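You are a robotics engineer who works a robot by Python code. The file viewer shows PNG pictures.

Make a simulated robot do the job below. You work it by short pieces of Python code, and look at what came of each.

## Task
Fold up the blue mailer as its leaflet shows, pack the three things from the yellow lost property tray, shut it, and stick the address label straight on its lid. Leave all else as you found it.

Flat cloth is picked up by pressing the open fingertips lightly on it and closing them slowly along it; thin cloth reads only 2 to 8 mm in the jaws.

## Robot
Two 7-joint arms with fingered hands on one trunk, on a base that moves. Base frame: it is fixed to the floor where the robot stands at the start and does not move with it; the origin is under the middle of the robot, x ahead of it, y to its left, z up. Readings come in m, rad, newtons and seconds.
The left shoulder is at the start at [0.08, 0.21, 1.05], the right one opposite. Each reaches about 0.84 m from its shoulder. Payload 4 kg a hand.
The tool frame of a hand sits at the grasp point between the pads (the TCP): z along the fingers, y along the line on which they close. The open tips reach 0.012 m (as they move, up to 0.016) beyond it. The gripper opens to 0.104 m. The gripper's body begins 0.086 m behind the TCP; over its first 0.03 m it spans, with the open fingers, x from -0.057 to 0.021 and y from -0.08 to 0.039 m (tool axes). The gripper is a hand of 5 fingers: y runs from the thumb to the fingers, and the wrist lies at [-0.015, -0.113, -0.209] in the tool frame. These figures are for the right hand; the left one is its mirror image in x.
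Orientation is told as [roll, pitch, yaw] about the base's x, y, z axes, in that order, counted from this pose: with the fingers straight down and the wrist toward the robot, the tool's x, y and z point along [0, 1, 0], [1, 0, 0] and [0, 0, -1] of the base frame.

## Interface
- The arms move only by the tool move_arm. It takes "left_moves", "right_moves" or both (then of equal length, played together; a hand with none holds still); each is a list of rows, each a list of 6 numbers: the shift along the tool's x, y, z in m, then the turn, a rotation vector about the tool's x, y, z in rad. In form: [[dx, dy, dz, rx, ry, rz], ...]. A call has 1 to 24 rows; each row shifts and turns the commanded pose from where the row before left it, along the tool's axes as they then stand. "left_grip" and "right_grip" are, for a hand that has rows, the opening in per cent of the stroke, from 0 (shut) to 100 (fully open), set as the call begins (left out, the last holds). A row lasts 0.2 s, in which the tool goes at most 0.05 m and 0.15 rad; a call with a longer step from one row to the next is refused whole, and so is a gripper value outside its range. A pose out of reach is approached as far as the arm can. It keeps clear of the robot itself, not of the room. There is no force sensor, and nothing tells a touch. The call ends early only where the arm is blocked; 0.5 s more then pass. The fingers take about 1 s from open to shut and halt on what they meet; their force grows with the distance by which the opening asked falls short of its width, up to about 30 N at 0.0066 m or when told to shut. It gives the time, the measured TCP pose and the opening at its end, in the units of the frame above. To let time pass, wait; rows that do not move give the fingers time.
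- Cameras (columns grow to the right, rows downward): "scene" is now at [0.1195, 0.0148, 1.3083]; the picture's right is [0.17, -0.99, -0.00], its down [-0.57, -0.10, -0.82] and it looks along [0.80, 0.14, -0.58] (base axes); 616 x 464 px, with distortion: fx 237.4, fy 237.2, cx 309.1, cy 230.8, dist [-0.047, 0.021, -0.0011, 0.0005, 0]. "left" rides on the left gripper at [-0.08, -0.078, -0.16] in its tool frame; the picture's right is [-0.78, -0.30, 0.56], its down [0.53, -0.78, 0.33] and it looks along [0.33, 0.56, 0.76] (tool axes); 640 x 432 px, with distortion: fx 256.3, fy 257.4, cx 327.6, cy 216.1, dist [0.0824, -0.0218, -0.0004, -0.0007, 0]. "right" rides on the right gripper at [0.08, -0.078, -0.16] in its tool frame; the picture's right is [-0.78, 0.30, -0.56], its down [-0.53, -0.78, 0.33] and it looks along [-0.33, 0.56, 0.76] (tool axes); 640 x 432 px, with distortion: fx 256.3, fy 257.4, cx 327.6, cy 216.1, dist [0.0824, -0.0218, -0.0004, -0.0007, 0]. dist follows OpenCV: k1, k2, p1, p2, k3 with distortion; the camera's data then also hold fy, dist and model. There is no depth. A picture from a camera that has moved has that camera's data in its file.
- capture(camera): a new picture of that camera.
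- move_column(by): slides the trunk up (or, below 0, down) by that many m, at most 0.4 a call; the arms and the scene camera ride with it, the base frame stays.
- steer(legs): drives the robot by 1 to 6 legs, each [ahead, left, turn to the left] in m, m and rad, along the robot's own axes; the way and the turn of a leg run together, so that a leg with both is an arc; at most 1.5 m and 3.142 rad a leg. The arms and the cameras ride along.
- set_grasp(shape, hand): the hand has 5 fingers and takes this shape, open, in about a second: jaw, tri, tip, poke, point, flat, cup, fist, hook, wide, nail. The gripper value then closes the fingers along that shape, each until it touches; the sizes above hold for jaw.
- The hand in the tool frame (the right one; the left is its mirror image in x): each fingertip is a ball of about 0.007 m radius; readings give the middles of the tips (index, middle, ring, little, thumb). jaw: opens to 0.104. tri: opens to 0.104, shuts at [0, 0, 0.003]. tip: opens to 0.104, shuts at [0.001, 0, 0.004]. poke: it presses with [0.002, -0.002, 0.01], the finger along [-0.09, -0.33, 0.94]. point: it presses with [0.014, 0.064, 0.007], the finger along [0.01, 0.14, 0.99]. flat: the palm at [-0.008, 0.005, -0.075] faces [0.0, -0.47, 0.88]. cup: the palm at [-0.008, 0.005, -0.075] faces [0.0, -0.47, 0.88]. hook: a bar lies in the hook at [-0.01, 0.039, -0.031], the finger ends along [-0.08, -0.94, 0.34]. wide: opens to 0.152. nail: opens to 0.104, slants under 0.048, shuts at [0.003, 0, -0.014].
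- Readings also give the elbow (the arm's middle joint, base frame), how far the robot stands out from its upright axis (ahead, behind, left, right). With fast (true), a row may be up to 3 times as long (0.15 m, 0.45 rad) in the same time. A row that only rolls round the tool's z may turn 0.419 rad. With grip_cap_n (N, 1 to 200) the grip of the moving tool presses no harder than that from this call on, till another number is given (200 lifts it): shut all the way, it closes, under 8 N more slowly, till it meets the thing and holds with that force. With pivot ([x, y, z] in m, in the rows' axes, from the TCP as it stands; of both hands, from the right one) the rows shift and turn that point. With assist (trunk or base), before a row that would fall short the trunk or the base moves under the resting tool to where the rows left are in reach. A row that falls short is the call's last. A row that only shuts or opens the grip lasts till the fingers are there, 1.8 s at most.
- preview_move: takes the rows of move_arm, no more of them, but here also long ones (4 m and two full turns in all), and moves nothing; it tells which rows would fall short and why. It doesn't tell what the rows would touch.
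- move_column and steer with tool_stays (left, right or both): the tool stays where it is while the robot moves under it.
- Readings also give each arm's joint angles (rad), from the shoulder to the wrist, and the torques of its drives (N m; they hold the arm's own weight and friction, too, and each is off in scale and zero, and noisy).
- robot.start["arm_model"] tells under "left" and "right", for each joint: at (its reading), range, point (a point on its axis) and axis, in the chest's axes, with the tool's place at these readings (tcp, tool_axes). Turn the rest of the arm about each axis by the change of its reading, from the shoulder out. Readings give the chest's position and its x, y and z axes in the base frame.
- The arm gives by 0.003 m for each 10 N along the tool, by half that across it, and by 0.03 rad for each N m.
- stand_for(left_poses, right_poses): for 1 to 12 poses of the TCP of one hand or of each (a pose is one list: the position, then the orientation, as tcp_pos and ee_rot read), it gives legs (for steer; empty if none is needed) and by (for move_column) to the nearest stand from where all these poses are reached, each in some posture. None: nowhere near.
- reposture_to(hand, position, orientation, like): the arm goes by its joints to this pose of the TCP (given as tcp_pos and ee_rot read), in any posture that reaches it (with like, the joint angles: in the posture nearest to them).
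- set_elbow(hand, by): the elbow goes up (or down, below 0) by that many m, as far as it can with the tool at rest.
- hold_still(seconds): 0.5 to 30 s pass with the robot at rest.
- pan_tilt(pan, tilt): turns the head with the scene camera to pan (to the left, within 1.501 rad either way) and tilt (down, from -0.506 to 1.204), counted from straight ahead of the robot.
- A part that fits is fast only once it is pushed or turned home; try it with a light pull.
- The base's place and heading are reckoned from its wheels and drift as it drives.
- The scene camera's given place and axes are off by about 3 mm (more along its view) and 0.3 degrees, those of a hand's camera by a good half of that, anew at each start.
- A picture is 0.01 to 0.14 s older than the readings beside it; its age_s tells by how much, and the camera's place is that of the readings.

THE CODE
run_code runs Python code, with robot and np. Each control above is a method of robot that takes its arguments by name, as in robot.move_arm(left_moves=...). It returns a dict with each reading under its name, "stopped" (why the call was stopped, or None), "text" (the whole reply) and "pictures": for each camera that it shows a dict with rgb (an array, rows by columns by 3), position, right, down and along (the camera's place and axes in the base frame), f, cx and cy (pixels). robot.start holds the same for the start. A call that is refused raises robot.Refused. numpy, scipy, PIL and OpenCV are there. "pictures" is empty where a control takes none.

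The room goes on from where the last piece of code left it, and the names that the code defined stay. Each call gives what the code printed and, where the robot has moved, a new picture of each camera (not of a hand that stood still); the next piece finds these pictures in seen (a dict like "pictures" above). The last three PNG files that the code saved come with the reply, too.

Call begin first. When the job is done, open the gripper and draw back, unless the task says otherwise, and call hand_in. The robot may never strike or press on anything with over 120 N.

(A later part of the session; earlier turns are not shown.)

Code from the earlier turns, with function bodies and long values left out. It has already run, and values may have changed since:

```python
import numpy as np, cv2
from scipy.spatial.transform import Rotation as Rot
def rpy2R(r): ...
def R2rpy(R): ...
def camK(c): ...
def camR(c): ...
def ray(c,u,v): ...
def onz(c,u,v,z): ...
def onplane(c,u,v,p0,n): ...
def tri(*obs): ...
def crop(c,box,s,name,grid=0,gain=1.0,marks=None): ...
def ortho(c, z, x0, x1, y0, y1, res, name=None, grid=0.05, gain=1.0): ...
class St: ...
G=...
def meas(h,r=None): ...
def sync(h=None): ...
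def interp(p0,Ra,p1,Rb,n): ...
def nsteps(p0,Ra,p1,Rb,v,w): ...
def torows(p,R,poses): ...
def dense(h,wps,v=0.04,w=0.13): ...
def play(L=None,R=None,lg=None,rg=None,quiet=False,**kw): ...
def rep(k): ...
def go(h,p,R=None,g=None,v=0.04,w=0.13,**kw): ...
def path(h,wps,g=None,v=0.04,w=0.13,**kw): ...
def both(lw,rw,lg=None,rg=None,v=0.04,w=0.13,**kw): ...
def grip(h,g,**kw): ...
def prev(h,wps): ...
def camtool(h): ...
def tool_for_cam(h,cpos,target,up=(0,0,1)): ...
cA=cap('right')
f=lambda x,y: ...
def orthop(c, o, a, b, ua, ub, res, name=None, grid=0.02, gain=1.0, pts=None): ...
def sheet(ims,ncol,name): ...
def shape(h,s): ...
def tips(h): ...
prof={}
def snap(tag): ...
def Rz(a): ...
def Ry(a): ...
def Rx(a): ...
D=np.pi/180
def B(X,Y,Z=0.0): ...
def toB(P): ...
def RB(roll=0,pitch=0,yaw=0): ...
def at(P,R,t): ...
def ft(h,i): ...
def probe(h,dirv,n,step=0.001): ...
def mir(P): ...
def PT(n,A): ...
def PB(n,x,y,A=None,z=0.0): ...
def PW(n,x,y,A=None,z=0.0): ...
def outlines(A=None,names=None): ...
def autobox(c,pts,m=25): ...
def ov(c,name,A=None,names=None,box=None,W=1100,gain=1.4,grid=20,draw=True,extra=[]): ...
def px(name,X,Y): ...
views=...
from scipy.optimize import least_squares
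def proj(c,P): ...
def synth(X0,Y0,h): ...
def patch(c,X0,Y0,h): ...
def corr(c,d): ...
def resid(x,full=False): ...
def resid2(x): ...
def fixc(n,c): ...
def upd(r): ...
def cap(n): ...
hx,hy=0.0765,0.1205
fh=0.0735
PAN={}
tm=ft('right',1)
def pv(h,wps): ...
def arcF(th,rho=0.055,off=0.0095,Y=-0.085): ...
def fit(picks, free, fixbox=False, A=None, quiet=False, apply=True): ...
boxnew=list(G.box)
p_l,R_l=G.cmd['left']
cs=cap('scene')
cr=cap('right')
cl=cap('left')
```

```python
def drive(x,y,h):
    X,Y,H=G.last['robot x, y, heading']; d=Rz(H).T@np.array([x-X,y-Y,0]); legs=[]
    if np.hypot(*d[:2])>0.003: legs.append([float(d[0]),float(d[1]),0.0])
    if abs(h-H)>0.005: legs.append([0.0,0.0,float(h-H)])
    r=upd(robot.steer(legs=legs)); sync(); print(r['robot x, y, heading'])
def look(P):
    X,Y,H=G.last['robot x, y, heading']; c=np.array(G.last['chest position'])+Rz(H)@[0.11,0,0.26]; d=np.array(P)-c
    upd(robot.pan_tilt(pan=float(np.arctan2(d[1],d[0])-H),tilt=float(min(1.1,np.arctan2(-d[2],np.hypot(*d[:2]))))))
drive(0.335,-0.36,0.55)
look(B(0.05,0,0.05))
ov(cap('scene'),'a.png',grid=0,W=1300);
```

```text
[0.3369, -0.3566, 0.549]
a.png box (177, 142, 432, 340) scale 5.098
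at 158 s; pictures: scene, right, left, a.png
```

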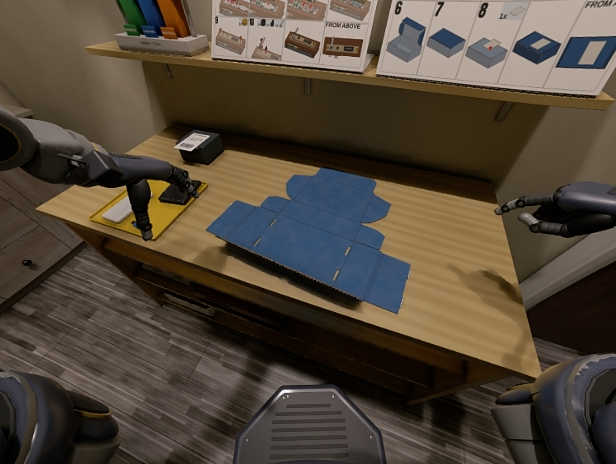

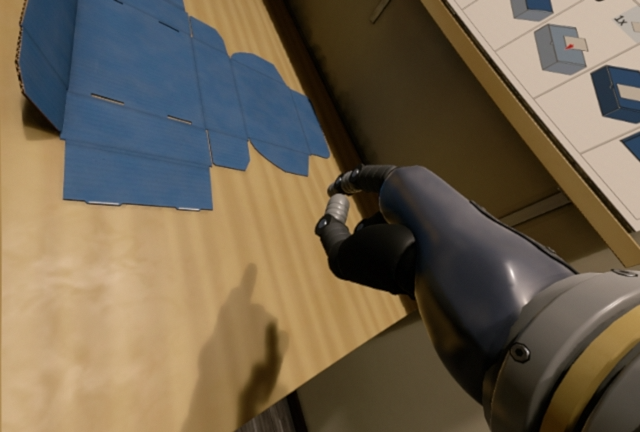

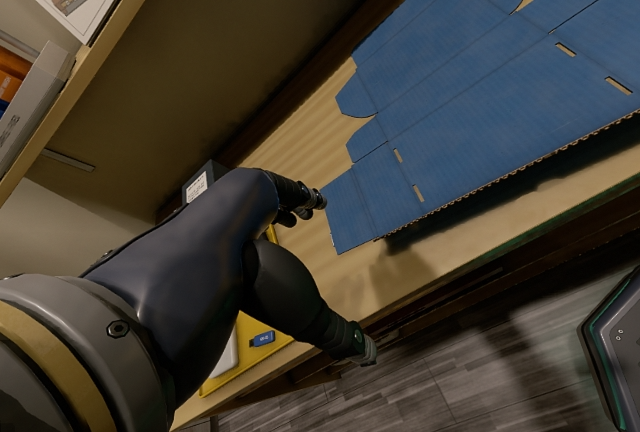

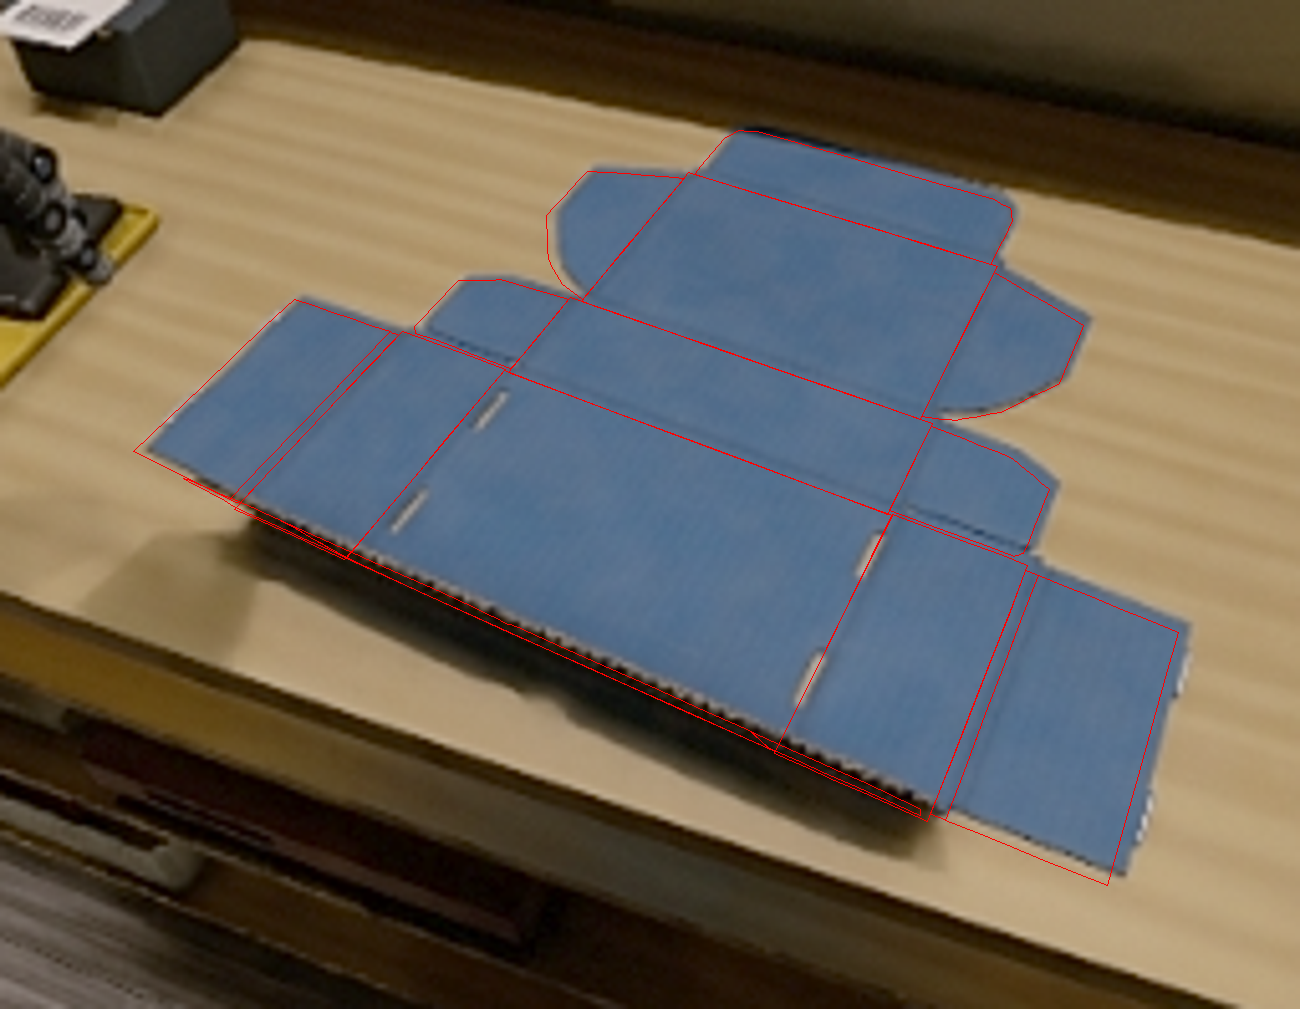

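```python
lib7=r'''
from scipy.ndimage import map_coordinates
def blue(c):
    if 'blue' not in c:
        a=cv2.GaussianBlur(c['rgb'].astype(np.float32),(0,0),0.6); c['blue']=(a[...,2]-a[...,0])/(a[...,2]+a[...,0]+8)
    return c['blue']
def PBs(n,P,A,z=-0.0008):
    R,t=PT(n,A); P=np.array(P,float); return np.c_[P,np.full(len(P),z)]@R.T+t
def Bs(Q): return np.array([G.box[0],G.box[1],G.zt])+Q@Rz(G.box[2]).T
def edgefit(cams,free=(),skip=(),ranges=(10,5,3),quiet=False,fixbox=False):
    cams=[G.pics[c] if isinstance(c,str) else c for c in cams]; free=list(free)
    for rg in ranges:
        ob=[]
        for c in cams:
            H,W=c['rgb'].shape[:2]; m=np.zeros((H*2,W*2),np.uint8); bl=blue(c)
            for n in PAN:
                P=np.array(PAN[n][3]); P=np.concatenate([np.linspace(P[i],P[(i+1)%len(P)],8) for i in range(len(P))])
                uv=proj(c,Bs(PBs(n,P,G.A))); uv=uv[np.isfinite(uv[:,0])]
                if len(uv)>2: cv2.fillPoly(m,[(uv*2+.5).round().astype(np.int32)],1)
            for n in PAN:
                if n in skip: continue
                P=np.array(PAN[n][3])
                for i in range(len(P)):
                    a,b=P[i],P[(i+1)%len(P)]; k=int(np.linalg.norm(b-a)/0.008)
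                    if k<2: continue
                    S=a+(b-a)*((np.arange(k)+.5)/k)[:,None]; uv=proj(c,Bs(PBs(n,S,G.A))); u2=proj(c,Bs(PBs(n,S+(b-a)*1e-3,G.A)))
                    for s,p,q in zip(S,uv,u2):
                        if not np.isfinite(p[0]+q[0]) or not(rg+4<p[0]<W-rg-5 and rg+4<p[1]<H-rg-5): continue
                        t=(q-p)/np.linalg.norm(q-p); nr=np.array([-t[1],t[0]]); ins=[m[int((p[1]+d*nr[1])*2+1),int((p[0]+d*nr[0])*2+1)] for d in(2.5,-2.5)]
                        if ins[0]==ins[1]: continue
                        if ins[0]: nr=-nr
                        ds=np.arange(-rg-2,rg+2.01,0.25); v=map_coordinates(bl,[p[1]+ds*nr[1],p[0]+ds*nr[0]],order=1)
                        g=v[:-12]-v[12:]; g=np.where((v[:-12]>0.22)&(v[12:]<0.02),g,0); j=g.argmax()
                        if g[j]<0.25: continue
                        mid=(v[j]+v[j+12])/2; w=v[j:j+13]; jj=np.argmax(w<mid); d=ds[j+jj-1]+0.25*(w[jj-1]-mid)/(w[jj-1]-w[jj])
                        ob.append((c,n,s,p+d*nr,nr))
        grp={}
        for o in ob: grp.setdefault((id(o[0]),o[1]),[]).append(o)
        grp=[(g[0][0],g[0][1],np.array([o[2] for o in g]),np.array([o[3] for o in g]),np.array([o[4] for o in g])) for g in grp.values()]
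        b0=np.array(G.box); A0=dict(G.A)
        def f(v):
            G.box=list(v[:3]); A=dict(A0); A.update({k:v[3+i] for i,k in enumerate(free)})
            r=[np.nan_to_num(((proj(c,Bs(PBs(n,S,A)))-U)*N).sum(1)) for c,n,S,U,N in grp]
            return np.concatenate(r+[(v[:3]-b0)*(np.array([1e5,1e5,1e5]) if fixbox else np.array([100,100,20])),[(v[3+i]-A0.get(k,0))*0.05 for i,k in enumerate(free)]])
        so=least_squares(f,np.r_[b0,[A0.get(k,0) for k in free]],x_scale=[.001,.001,.005]+[1]*len(free),loss='cauchy',f_scale=max(0.7,rg/4)); r=f(so.x)
        G.A.update({k:round(float(so.x[3+i]),1) for i,k in enumerate(free)})
    if not quiet: print('box',np.array(G.box),{k:(G.A[k],sum(o[1]==k for o in ob)) for k in free},'n',len(ob),'med res %.2f'%np.median(np.abs(r)))
def caps(): return [cap('scene'),cap('left'),cap('right')]
def about(pose,P0,axis,ang):
    Q=Rot.from_rotvec(np.array(axis)*ang*D).as_matrix(); return (P0+Q@(pose[0]-P0),Q@pose[1])
def bv(x,y,z): return Rz(G.box[2])@np.array([x,y,z],float)
def Rfn(f,n):
    # flat hand: finger direction f, palm normal n (world)
    f=np.array(f,float)/np.linalg.norm(f); n=np.array(n,float); n=n-f*(n@f); n/=np.linalg.norm(n)
    T=np.array([[1,0,0],[0,0.777,0.629],[0,-0.629,0.777]]).T
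    return Rot.from_matrix(np.array([np.cross(f,n),f,n]).T@T.T).as_matrix()
def fk(h,q=None,r=None):
    r=r or G.last; m=robot.start['arm_model'][h]; q=np.array(r[h+'_joint angles'] if q is None else q)
    R=np.eye(3);t=np.zeros(3);pts=[]
    for i in range(7):
        p=R@m['point'][i]+t; a=R@m['axis'][i]; pts.append(p); Q=Rot.from_rotvec(a/np.linalg.norm(a)*(q[i]-m['at'][i])).as_matrix(); R=Q@R; t=Q@(t-p)+p
    C=np.array(r['chest axes']).T; o=np.array(r['chest position'])
    return o+C@(R@m['tcp']+t), C@R@np.array(m['tool_axes']).T, o+np.array(pts)@C.T
'''
open('lib7.py','w').write(lib7); exec(lib7)
edgefit(caps(),['F'])
print(fk('right')[0],meas('right')[0],fk('right')[2][3],G.last['right_elbow'])
s=22*D; Rs=Rfn(bv(0,np.cos(s),-np.sin(s)),[0,0,1]); print(R2rpy(Rs))
P1=at(B(0.235,-0.20,0.06),Rs,tm); P2=at(B(0.235,-0.20,0.006),Rs,tm); P3=at(B(0.235,-0.09,0.006),Rs,tm)
Rmid=Rfn(bv(0,np.cos(s),-np.sin(s)),bv(-1,0,0)); Rdn=Rfn(bv(0,np.cos(s),-np.sin(s)),[0,0,-1])
H=B(hx,0,0); ax=bv(0,-1,0)
wps=[at(B(0.15,-0.25,0.15),Rdn,tm),at(B(0.18,-0.25,0.14),Rmid,tm),at(B(0.2,-0.22,0.12),Rs,tm),P1,P2,P3]+[about(P3,H,ax,a) for a in(30,60,90,125)]
print(prev('right',wps))
```

```text
box [ 0.7497 -0.0948  0.0583] {'F': (65.3, 133)} n 736 med res 0.47
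[ 0.8485 -0.5127  0.9705] [ 0.8505 -0.5124  0.9691] [ 0.6427 -0.7163  0.8948] [0.6418, -0.7207, 0.8953]
[3.1416 1.0645 1.6291]
every row is in reach
right fingertips at the last pose, as now bent (base frame): [[0.685, -0.194, 0.906], [0.677, -0.279, 0.867], [0.686, -0.285, 0.855], [0.694, -0.288, 0.847], [0.673, -0.234, 0.901]]
at 158 s; pictures: scene
```

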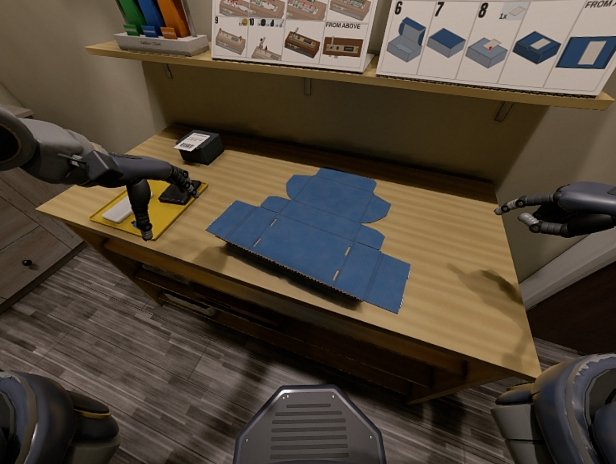

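```python
shape('left','flat'); shape('right','flat'); tl=ft('left',1); tm=ft('right',1); print(tl,tm)
def fdir(yaw,slope): return bv(np.cos(yaw*D)*np.cos(slope*D),np.sin(yaw*D)*np.cos(slope*D),-np.sin(slope*D))
Rl=Rfn(fdir(-40,45),[0,0,-1])
w=[at(B(-0.02,0.02,0.16),Rl,tl),at(B(0.0,-0.01,0.02),Rl,tl)]
print(pv('left',w))
path('left',w); go('left',*at(B(0.0,-0.01,0.012),Rl,tl),quiet=True)
probe('left',[0,0,-1],4,0.003)
path('right',wps[:4]); print(G.last['right_elbow'],G.last['right_joint angles'])
```

```text
[ 0.0116  0.106  -0.0181] [-0.0102  0.0986 -0.0129]
every row is in reach
left at [ 0.6565 -0.049   0.7957] rpy [-0.002  0.106 -0.641] err [-0.0008  0.001  -0.0004] rot err 0.002 gap 0.096
cmd [ 0.6573 -0.05    0.7851] err [-0.0007 -0.0005  0.0013] tips z [0.7999 0.7932 0.7997 0.813  0.8272] tq [0.09, 9.22, 5.41, 2.44, 0.4, 0.67, -0.03]
cmd [ 0.6573 -0.05    0.7821] err [0.0004 0.0006 0.0002] tips z [0.7957 0.7889 0.7955 0.8088 0.8231] tq [0.49, 8.89, 5.29, 2.68, 0.38, 0.68, -0.05]
cmd [ 0.6573 -0.05    0.7791] err [ 0.0003 -0.0001  0.0017] tips z [0.7944 0.7902 0.7942 0.8075 0.8216] tq [0.16, 8.66, 4.81, 2.64, 0.33, 0.58, -0.07]
cmd [ 0.6573 -0.05    0.7761] err [ 0.0009 -0.0011  0.0013] tips z [0.7917 0.7883 0.7916 0.8047 0.8186] tq [-0.33, 8.19, 3.93, 2.79, 0.36, 0.47, -0.06]
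right at [ 1.0098 -0.3152  0.9434] rpy [3.138 1.068 1.625] err [0.0004 0.0006 0.0012] rot err 0.004 gap 0.096
[0.7209, -0.64, 0.8909] [1.075, 1.047, -0.97, 0.988, 2.211, -1.412, 1.726]
at 174 s; pictures: scene, right, left
```

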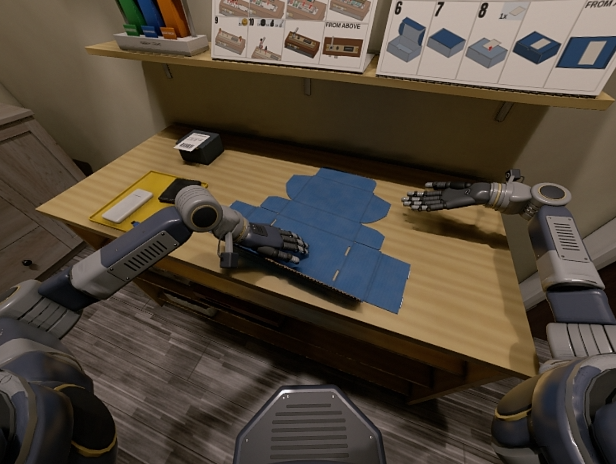

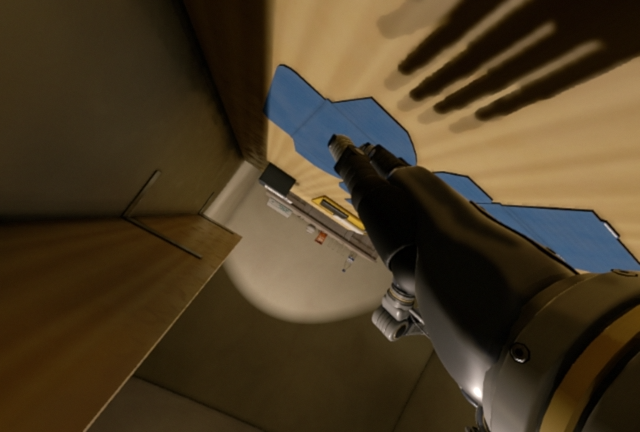

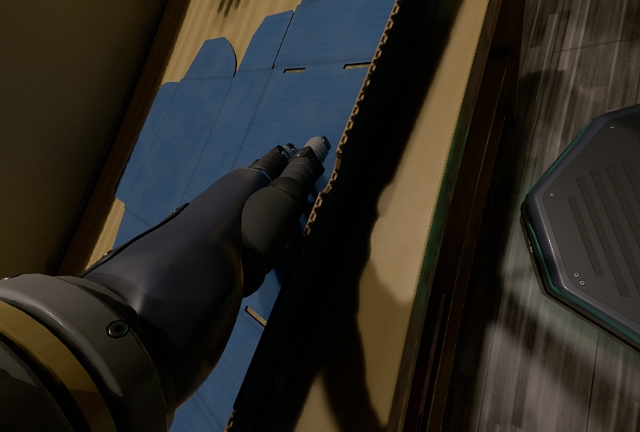

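```python
r=upd(robot.set_elbow(hand='right',by=0.08)); print(r['right_elbow'],r['right_joint angles'],r['trunk travel left (down, up)']); sync('right')
tm=ft('right',1); print(tm)
go('right',*at(B(0.238,-0.20,0.016),Rs,tm),v=0.02); print(G.last['right_elbow'])
probe('right',[0,0,-1],6,0.002)
print(G.last['right_elbow'],G.last['right_fingertips'])
```

```text
[0.733, -0.6769, 0.9671] [1.168, 1.299, -1.515, 0.984, 2.772, -1.251, 1.504] [-0.424, 0.416]
[-0.0106  0.106  -0.0187]
right at [ 1.0132 -0.3158  0.9005] rpy [-3.141  1.064  1.631] err [ 0.0016 -0.0009 -0.0003] rot err 0.001 gap 0.096
[0.7308, -0.657, 0.9242]
cmd [ 1.0116 -0.3149  0.8988] err [0.0011 0.0004 0.001 ] tips z [0.804  0.7981 0.8025 0.8161 0.8275] tq [-0.05, 13.8, 4.48, 3.26, 1.22, -0.13, -0.07]
cmd [ 1.0116 -0.3149  0.8968] err [ 0.0013 -0.0011  0.0015] tips z [0.8024 0.7965 0.801  0.8146 0.826 ] tq [-0.15, 13.61, 3.96, 3.34, 1.25, -0.09, -0.03]
cmd [ 1.0116 -0.3149  0.8948] err [ 0.0015 -0.0018  0.0007] tips z [0.7996 0.7937 0.7982 0.8118 0.8232] tq [-0.47, 14.39, 3.72, 3.72, 1.14, -0.05, -0.03]
cmd [ 1.0116 -0.3149  0.8928] err [ 0.0008 -0.0001 -0.0007] tips z [0.7962 0.7903 0.7947 0.8084 0.8198] tq [-0.2, 14.68, 3.73, 4.07, 1.33, -0.04, -0.01]
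cmd [ 1.0116 -0.3149  0.8908] err [ 0.0012 -0.0013  0.0007] tips z [0.7956 0.7897 0.7941 0.8078 0.8192] tq [-0.7, 14.1, 3.89, 3.8, 1.24, -0.11, -0.06]
cmd [ 1.0116 -0.3149  0.8888] err [ 0.0017 -0.0027  0.0004] tips z [0.7933 0.7874 0.7918 0.8055 0.8169] tq [-0.32, 13.98, 3.58, 3.9, 1.28, -0.13, -0.04]
[0.7239, -0.6473, 0.9054] [[0.0119, 0.0966, -0.0235], [-0.0106, 0.106, -0.0187], [-0.033, 0.0979, -0.0242], [-0.0545, 0.0757, -0.0361], [0.041, 0.0571, -0.0461]]
at 180 s; pictures: scene, right
```

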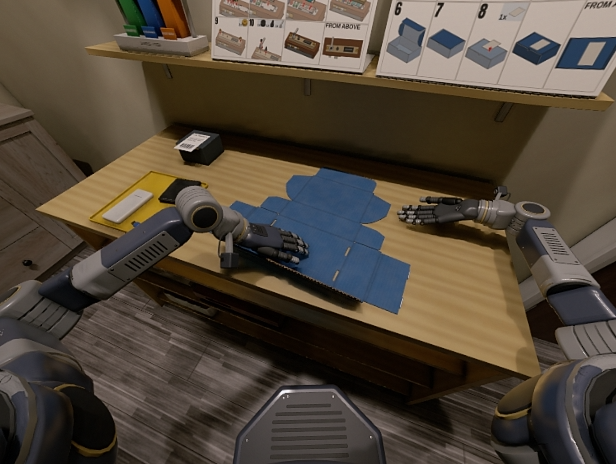

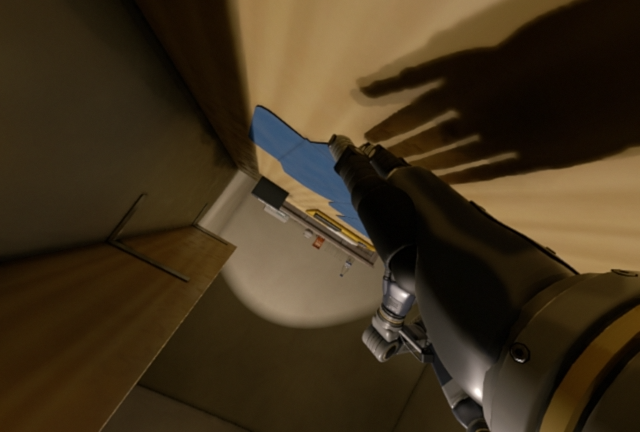

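```python
go('left',G.cmd['left'][0]+[0,0,-0.003]); print(G.last['left_joint torques'])
probe('right',[0,0,-1],2,0.002); print(G.last['right_fingertips'])
go('right',G.cmd['right'][0]+bv(0,0.037,0),v=0.004); print(tips('right'),G.last['right_joint torques'])
cs=caps(); ov(cs[0],'a.png',grid=0,W=1300,box=(280,150,480,290)); ov(cs[2],'b.png',grid=0,box=(230,80,450,240),draw=False);
```

```text
left at [ 0.6577 -0.05    0.7764] rpy [ 0.001  0.086 -0.638] err [ 0.0004 -0.      0.0033] rot err 0.019 gap 0.096
[-0.27, 8.07, 2.95, 1.78, 0.02, -0.08, -0.01]
cmd [ 1.0116 -0.3149  0.8868] err [ 0.0016 -0.0022  0.0015] tips z [0.7925 0.7878 0.791  0.8046 0.816 ] tq [-0.32, 13.88, 2.92, 3.74, 1.09, -0.05, 0.01]
cmd [ 1.0116 -0.3149  0.8848] err [ 0.0009 -0.0029  0.0023] tips z [0.7913 0.7871 0.7898 0.8034 0.8148] tq [0.06, 13.37, 3.27, 2.79, 0.8, 0.03, -0.01]
[[0.0119, 0.0966, -0.0235], [-0.0107, 0.1051, -0.0167], [-0.033, 0.0979, -0.0242], [-0.0545, 0.0757, -0.0361], [0.041, 0.0571, -0.0461]]
right at [ 1.0114 -0.2832  0.8882] rpy [3.136 1.068 1.616] err [ 0.0019 -0.0052  0.0034] rot err 0.009 gap 0.096
[[ 1.0222 -0.2567  0.7923]
 [ 1.0002 -0.2485  0.7872]
 [ 0.9774 -0.2589  0.7907]
 [ 0.957  -0.2811  0.8043]
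 [ 1.0532 -0.294   0.8161]] [-3.26, 11.93, 0.74, 3.9, 0.07, -0.29, 0.07]
a.png box (280, 150, 480, 290) scale 6.500
b.png box (230, 80, 450, 240) scale 5.000
at 184 s; pictures: scene, right, a.png, b.png
```

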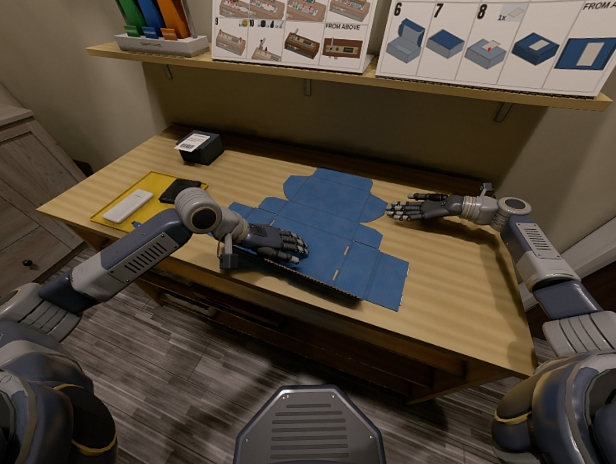

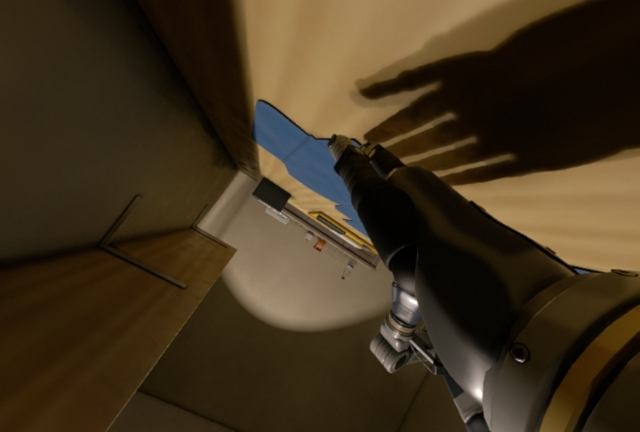

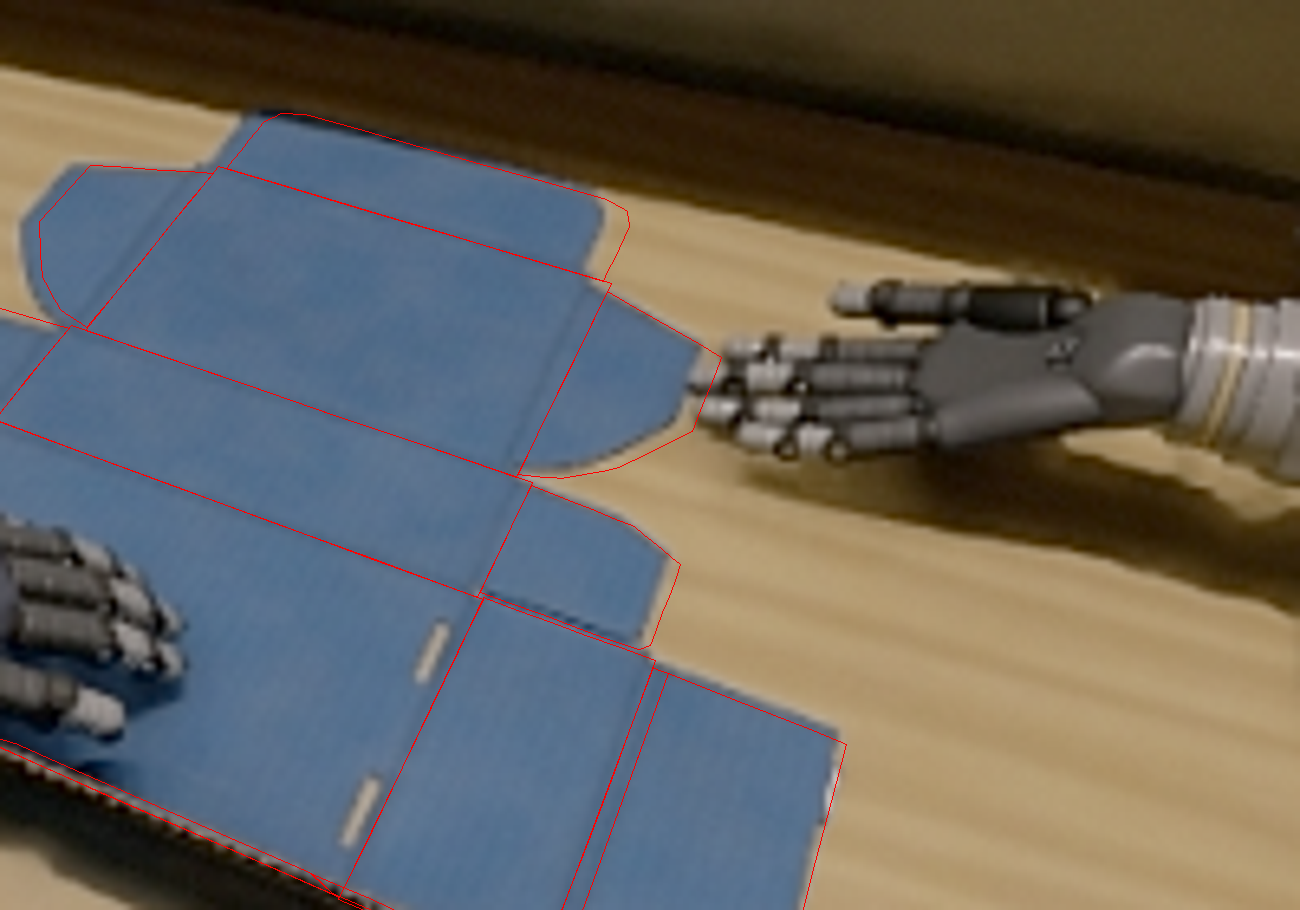

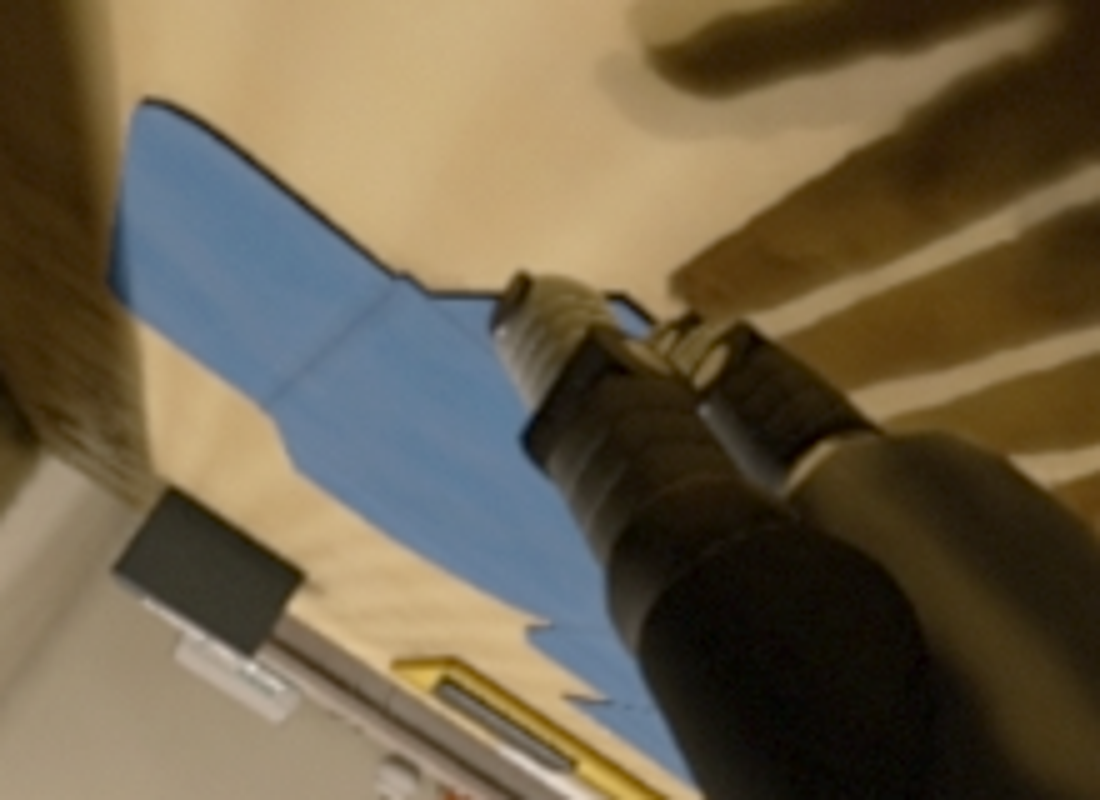

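```python
p=G.cmd['right'][0]
path('right',[(p+bv(0,0.001,0.006),None),(p+bv(0,0.007,0.018),None)],v=0.002); print(tips('right'),G.last['right_joint torques'])
cs=caps(); ov(cs[0],'a.png',grid=0,W=1000,box=(280,150,480,290)); ov(cs[2],'b.png',grid=0,box=(230,80,450,240),draw=False,W=900);
```

```text
right at [ 1.0102 -0.2727  0.9046] rpy [3.141 1.067 1.628] err [ 0.0012 -0.0017  0.0018] rot err 0.003 gap 0.096
[[ 1.0206 -0.246   0.8087]
 [ 0.997  -0.2397  0.8012]
 [ 0.9758 -0.2486  0.8072]
 [ 0.9555 -0.2709  0.8209]
 [ 1.0519 -0.2831  0.8324]] [-0.02, 13.89, 3.97, 3.94, 1.34, -0.08, -0.15]
a.png box (280, 150, 480, 290) scale 5.000
b.png box (230, 80, 450, 240) scale 4.091
at 187 s; pictures: scene, right, a.png, b.png
```

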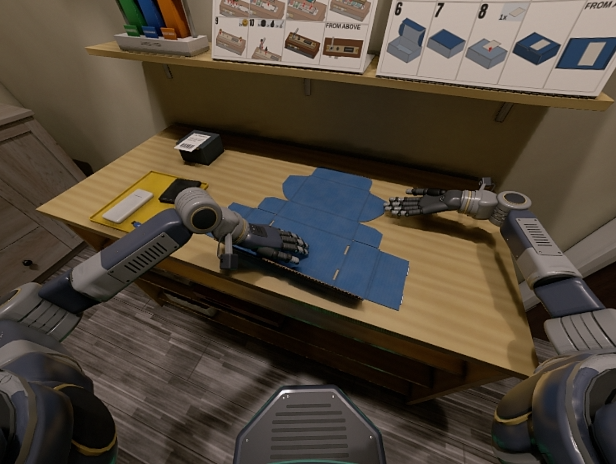

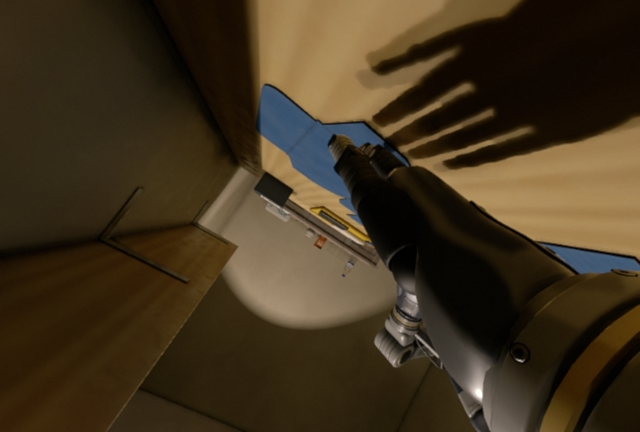

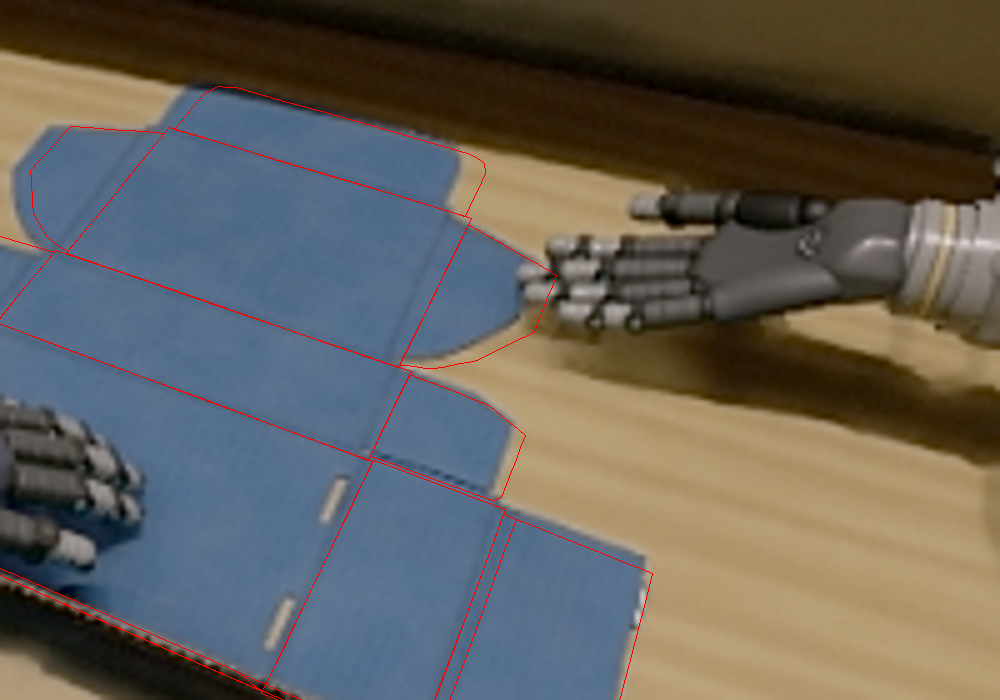

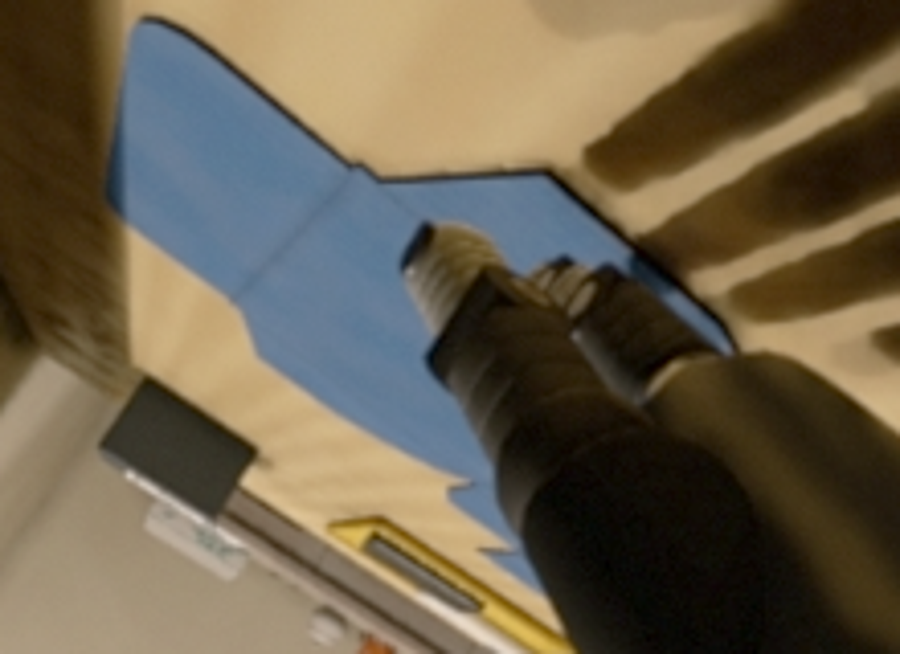

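```python
go('right',*at(B(0.238,-0.21,0.02),Rs,tm),v=0.02)
go('left',G.cmd['left'][0]+[0,0,0.09],v=0.02)
G.box[2]+=0.045
edgefit(caps(),['F'])
tl=np.array([0.011,0.104,-0.017])
f_=bv(0.5,-0.83,-0.233); n_=np.cross(bv(0,1,0),f_); n_/=np.linalg.norm(n_); n_*=-np.sign(n_[2]); print(n_)
Rl=Rfn(f_,n_); dn=bv(np.cos(25*D),0,-np.sin(25*D))
def edgeF(th,Y=0.03): return B(-hx-fh*np.cos(th*D),Y,fh*np.sin(th*D))+0.018*dn-0.008*n_
w=[at(edgeF(66)+[0,0,0.05],Rl,tl),at(edgeF(66)+[0,0,0.01],Rl,tl)]
print(pv('left',w+[at(edgeF(40),Rl,tl)]))
```

```text
right at [ 1.0142 -0.3286  0.9054] rpy [-3.142  1.063  1.629] err [ 0.002  -0.0037  0.0006] rot err 0.002 gap 0.096
left at [ 0.6577 -0.051   0.863 ] rpy [-0.002  0.108 -0.643] err [ 0.0004 -0.001  -0.0001] rot err 0.005 gap 0.096
box [ 0.7462 -0.0929  0.1008] {'F': (65.9, 133)} n 619 med res 0.76
[-0.4202 -0.0425 -0.9064]
every row is in reach
at 190 s; pictures: scene, right, left
```

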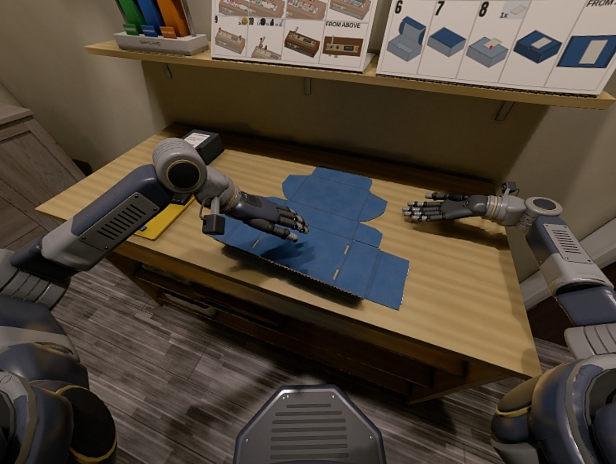

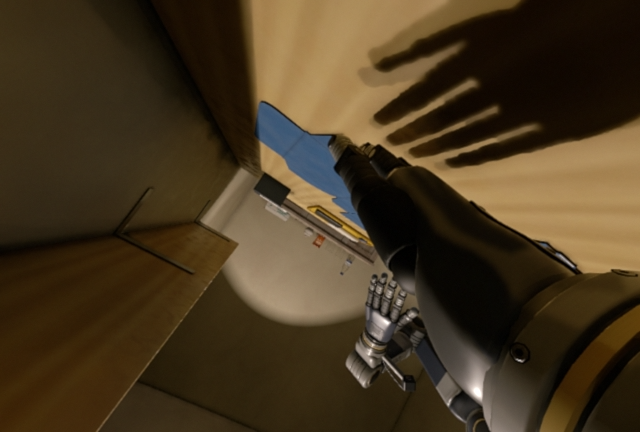

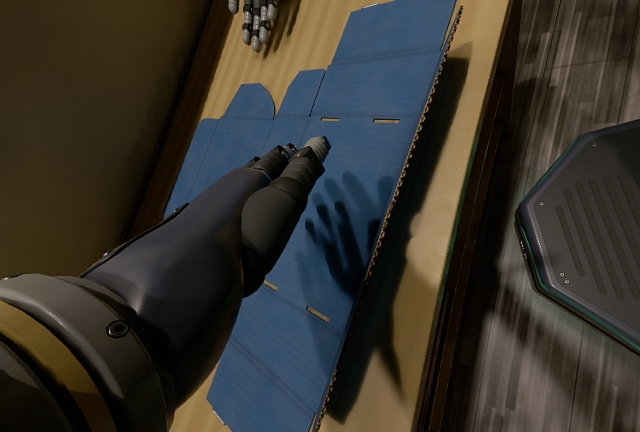

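```python
path('left',w)
path('left',[at(edgeF(t),Rl,tl) for t in (66,60,54,48,44)],v=0.004)
cs=caps(); ov(cs[0],'a.png',grid=0,W=1200,draw=False); ov(cs[2],'b.png',grid=0,box=(230,60,550,300),draw=False,W=900);
```

```text
left at [ 0.5771 -0.0288  0.8096] rpy [-0.397 -0.4   -0.681] err [ 0.0018 -0.0014  0.0008] rot err 0.007 gap 0.096
left at [ 0.554 -0.03   0.785] rpy [-0.388 -0.398 -0.68 ] err [ 0.0015 -0.0003  0.0023] rot err 0.004 gap 0.096
a.png box (177, 141, 433, 335) scale 4.688
b.png box (230, 60, 550, 300) scale 2.812
at 194 s; pictures: scene, left, a.png, b.png
```

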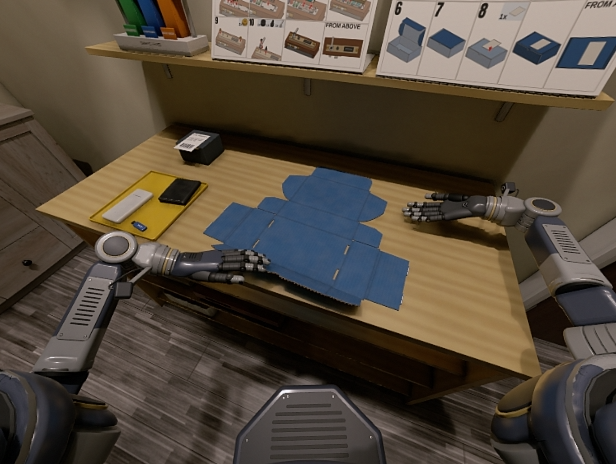

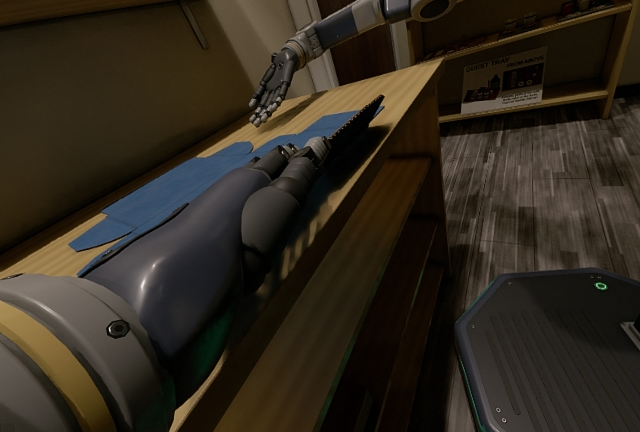

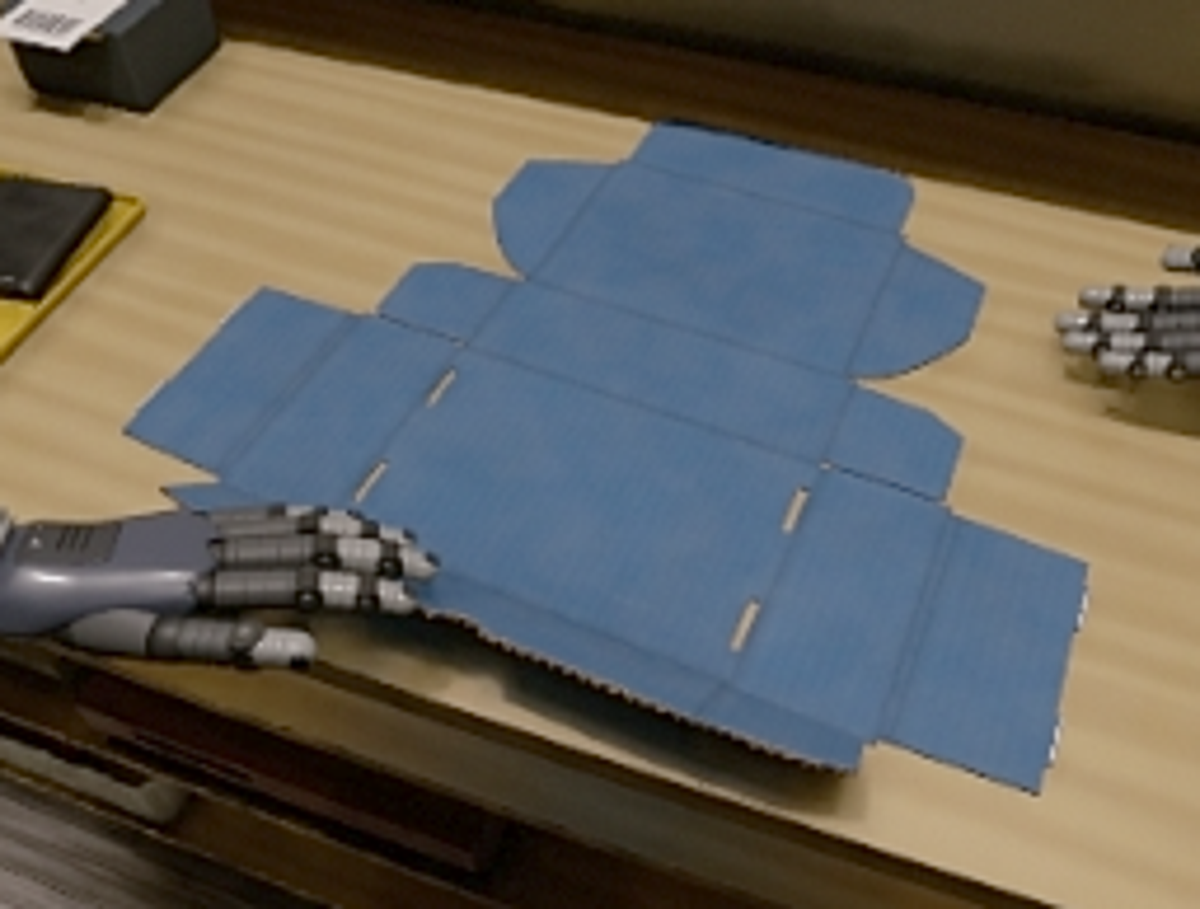

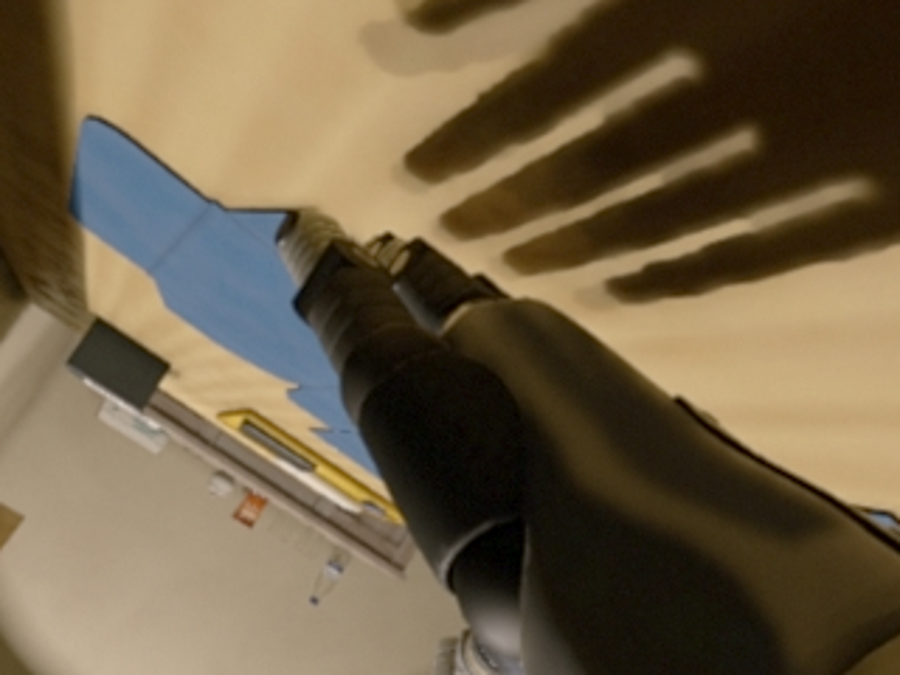

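```python
path('left',[at(edgeF(t),Rl,tl) for t in (38,32,28)],v=0.004); print(G.last['left_fingertips'],G.last['left_joint torques'])
cs=caps(); edgefit(cs,['F']); ov(cs[0],'a.png',grid=0,W=1200); ov(cs[1],'b.png',grid=0,box=(40,60,420,300),draw=False,W=1100);
```

```text
left at [ 0.5398 -0.0316  0.7657] rpy [-0.387 -0.395 -0.681] err [-0.0007 -0.0007 -0.0004] rot err 0.006 gap 0.096
[[-0.0123, 0.0963, -0.0238], [0.01, 0.1054, -0.0198], [0.0332, 0.0962, -0.0237], [0.0544, 0.0762, -0.0362], [-0.0409, 0.057, -0.047]] [-0.72, 6.36, 2.59, 4.26, 1.2, -0.15, 0.02]
box [ 0.7492 -0.0924  0.0984] {'F': (54.6, 14)} n 428 med res 0.48
a.png box (177, 141, 433, 334) scale 4.688
b.png box (40, 60, 420, 300) scale 2.895
at 196 s; pictures: scene, left, a.png, b.png
```

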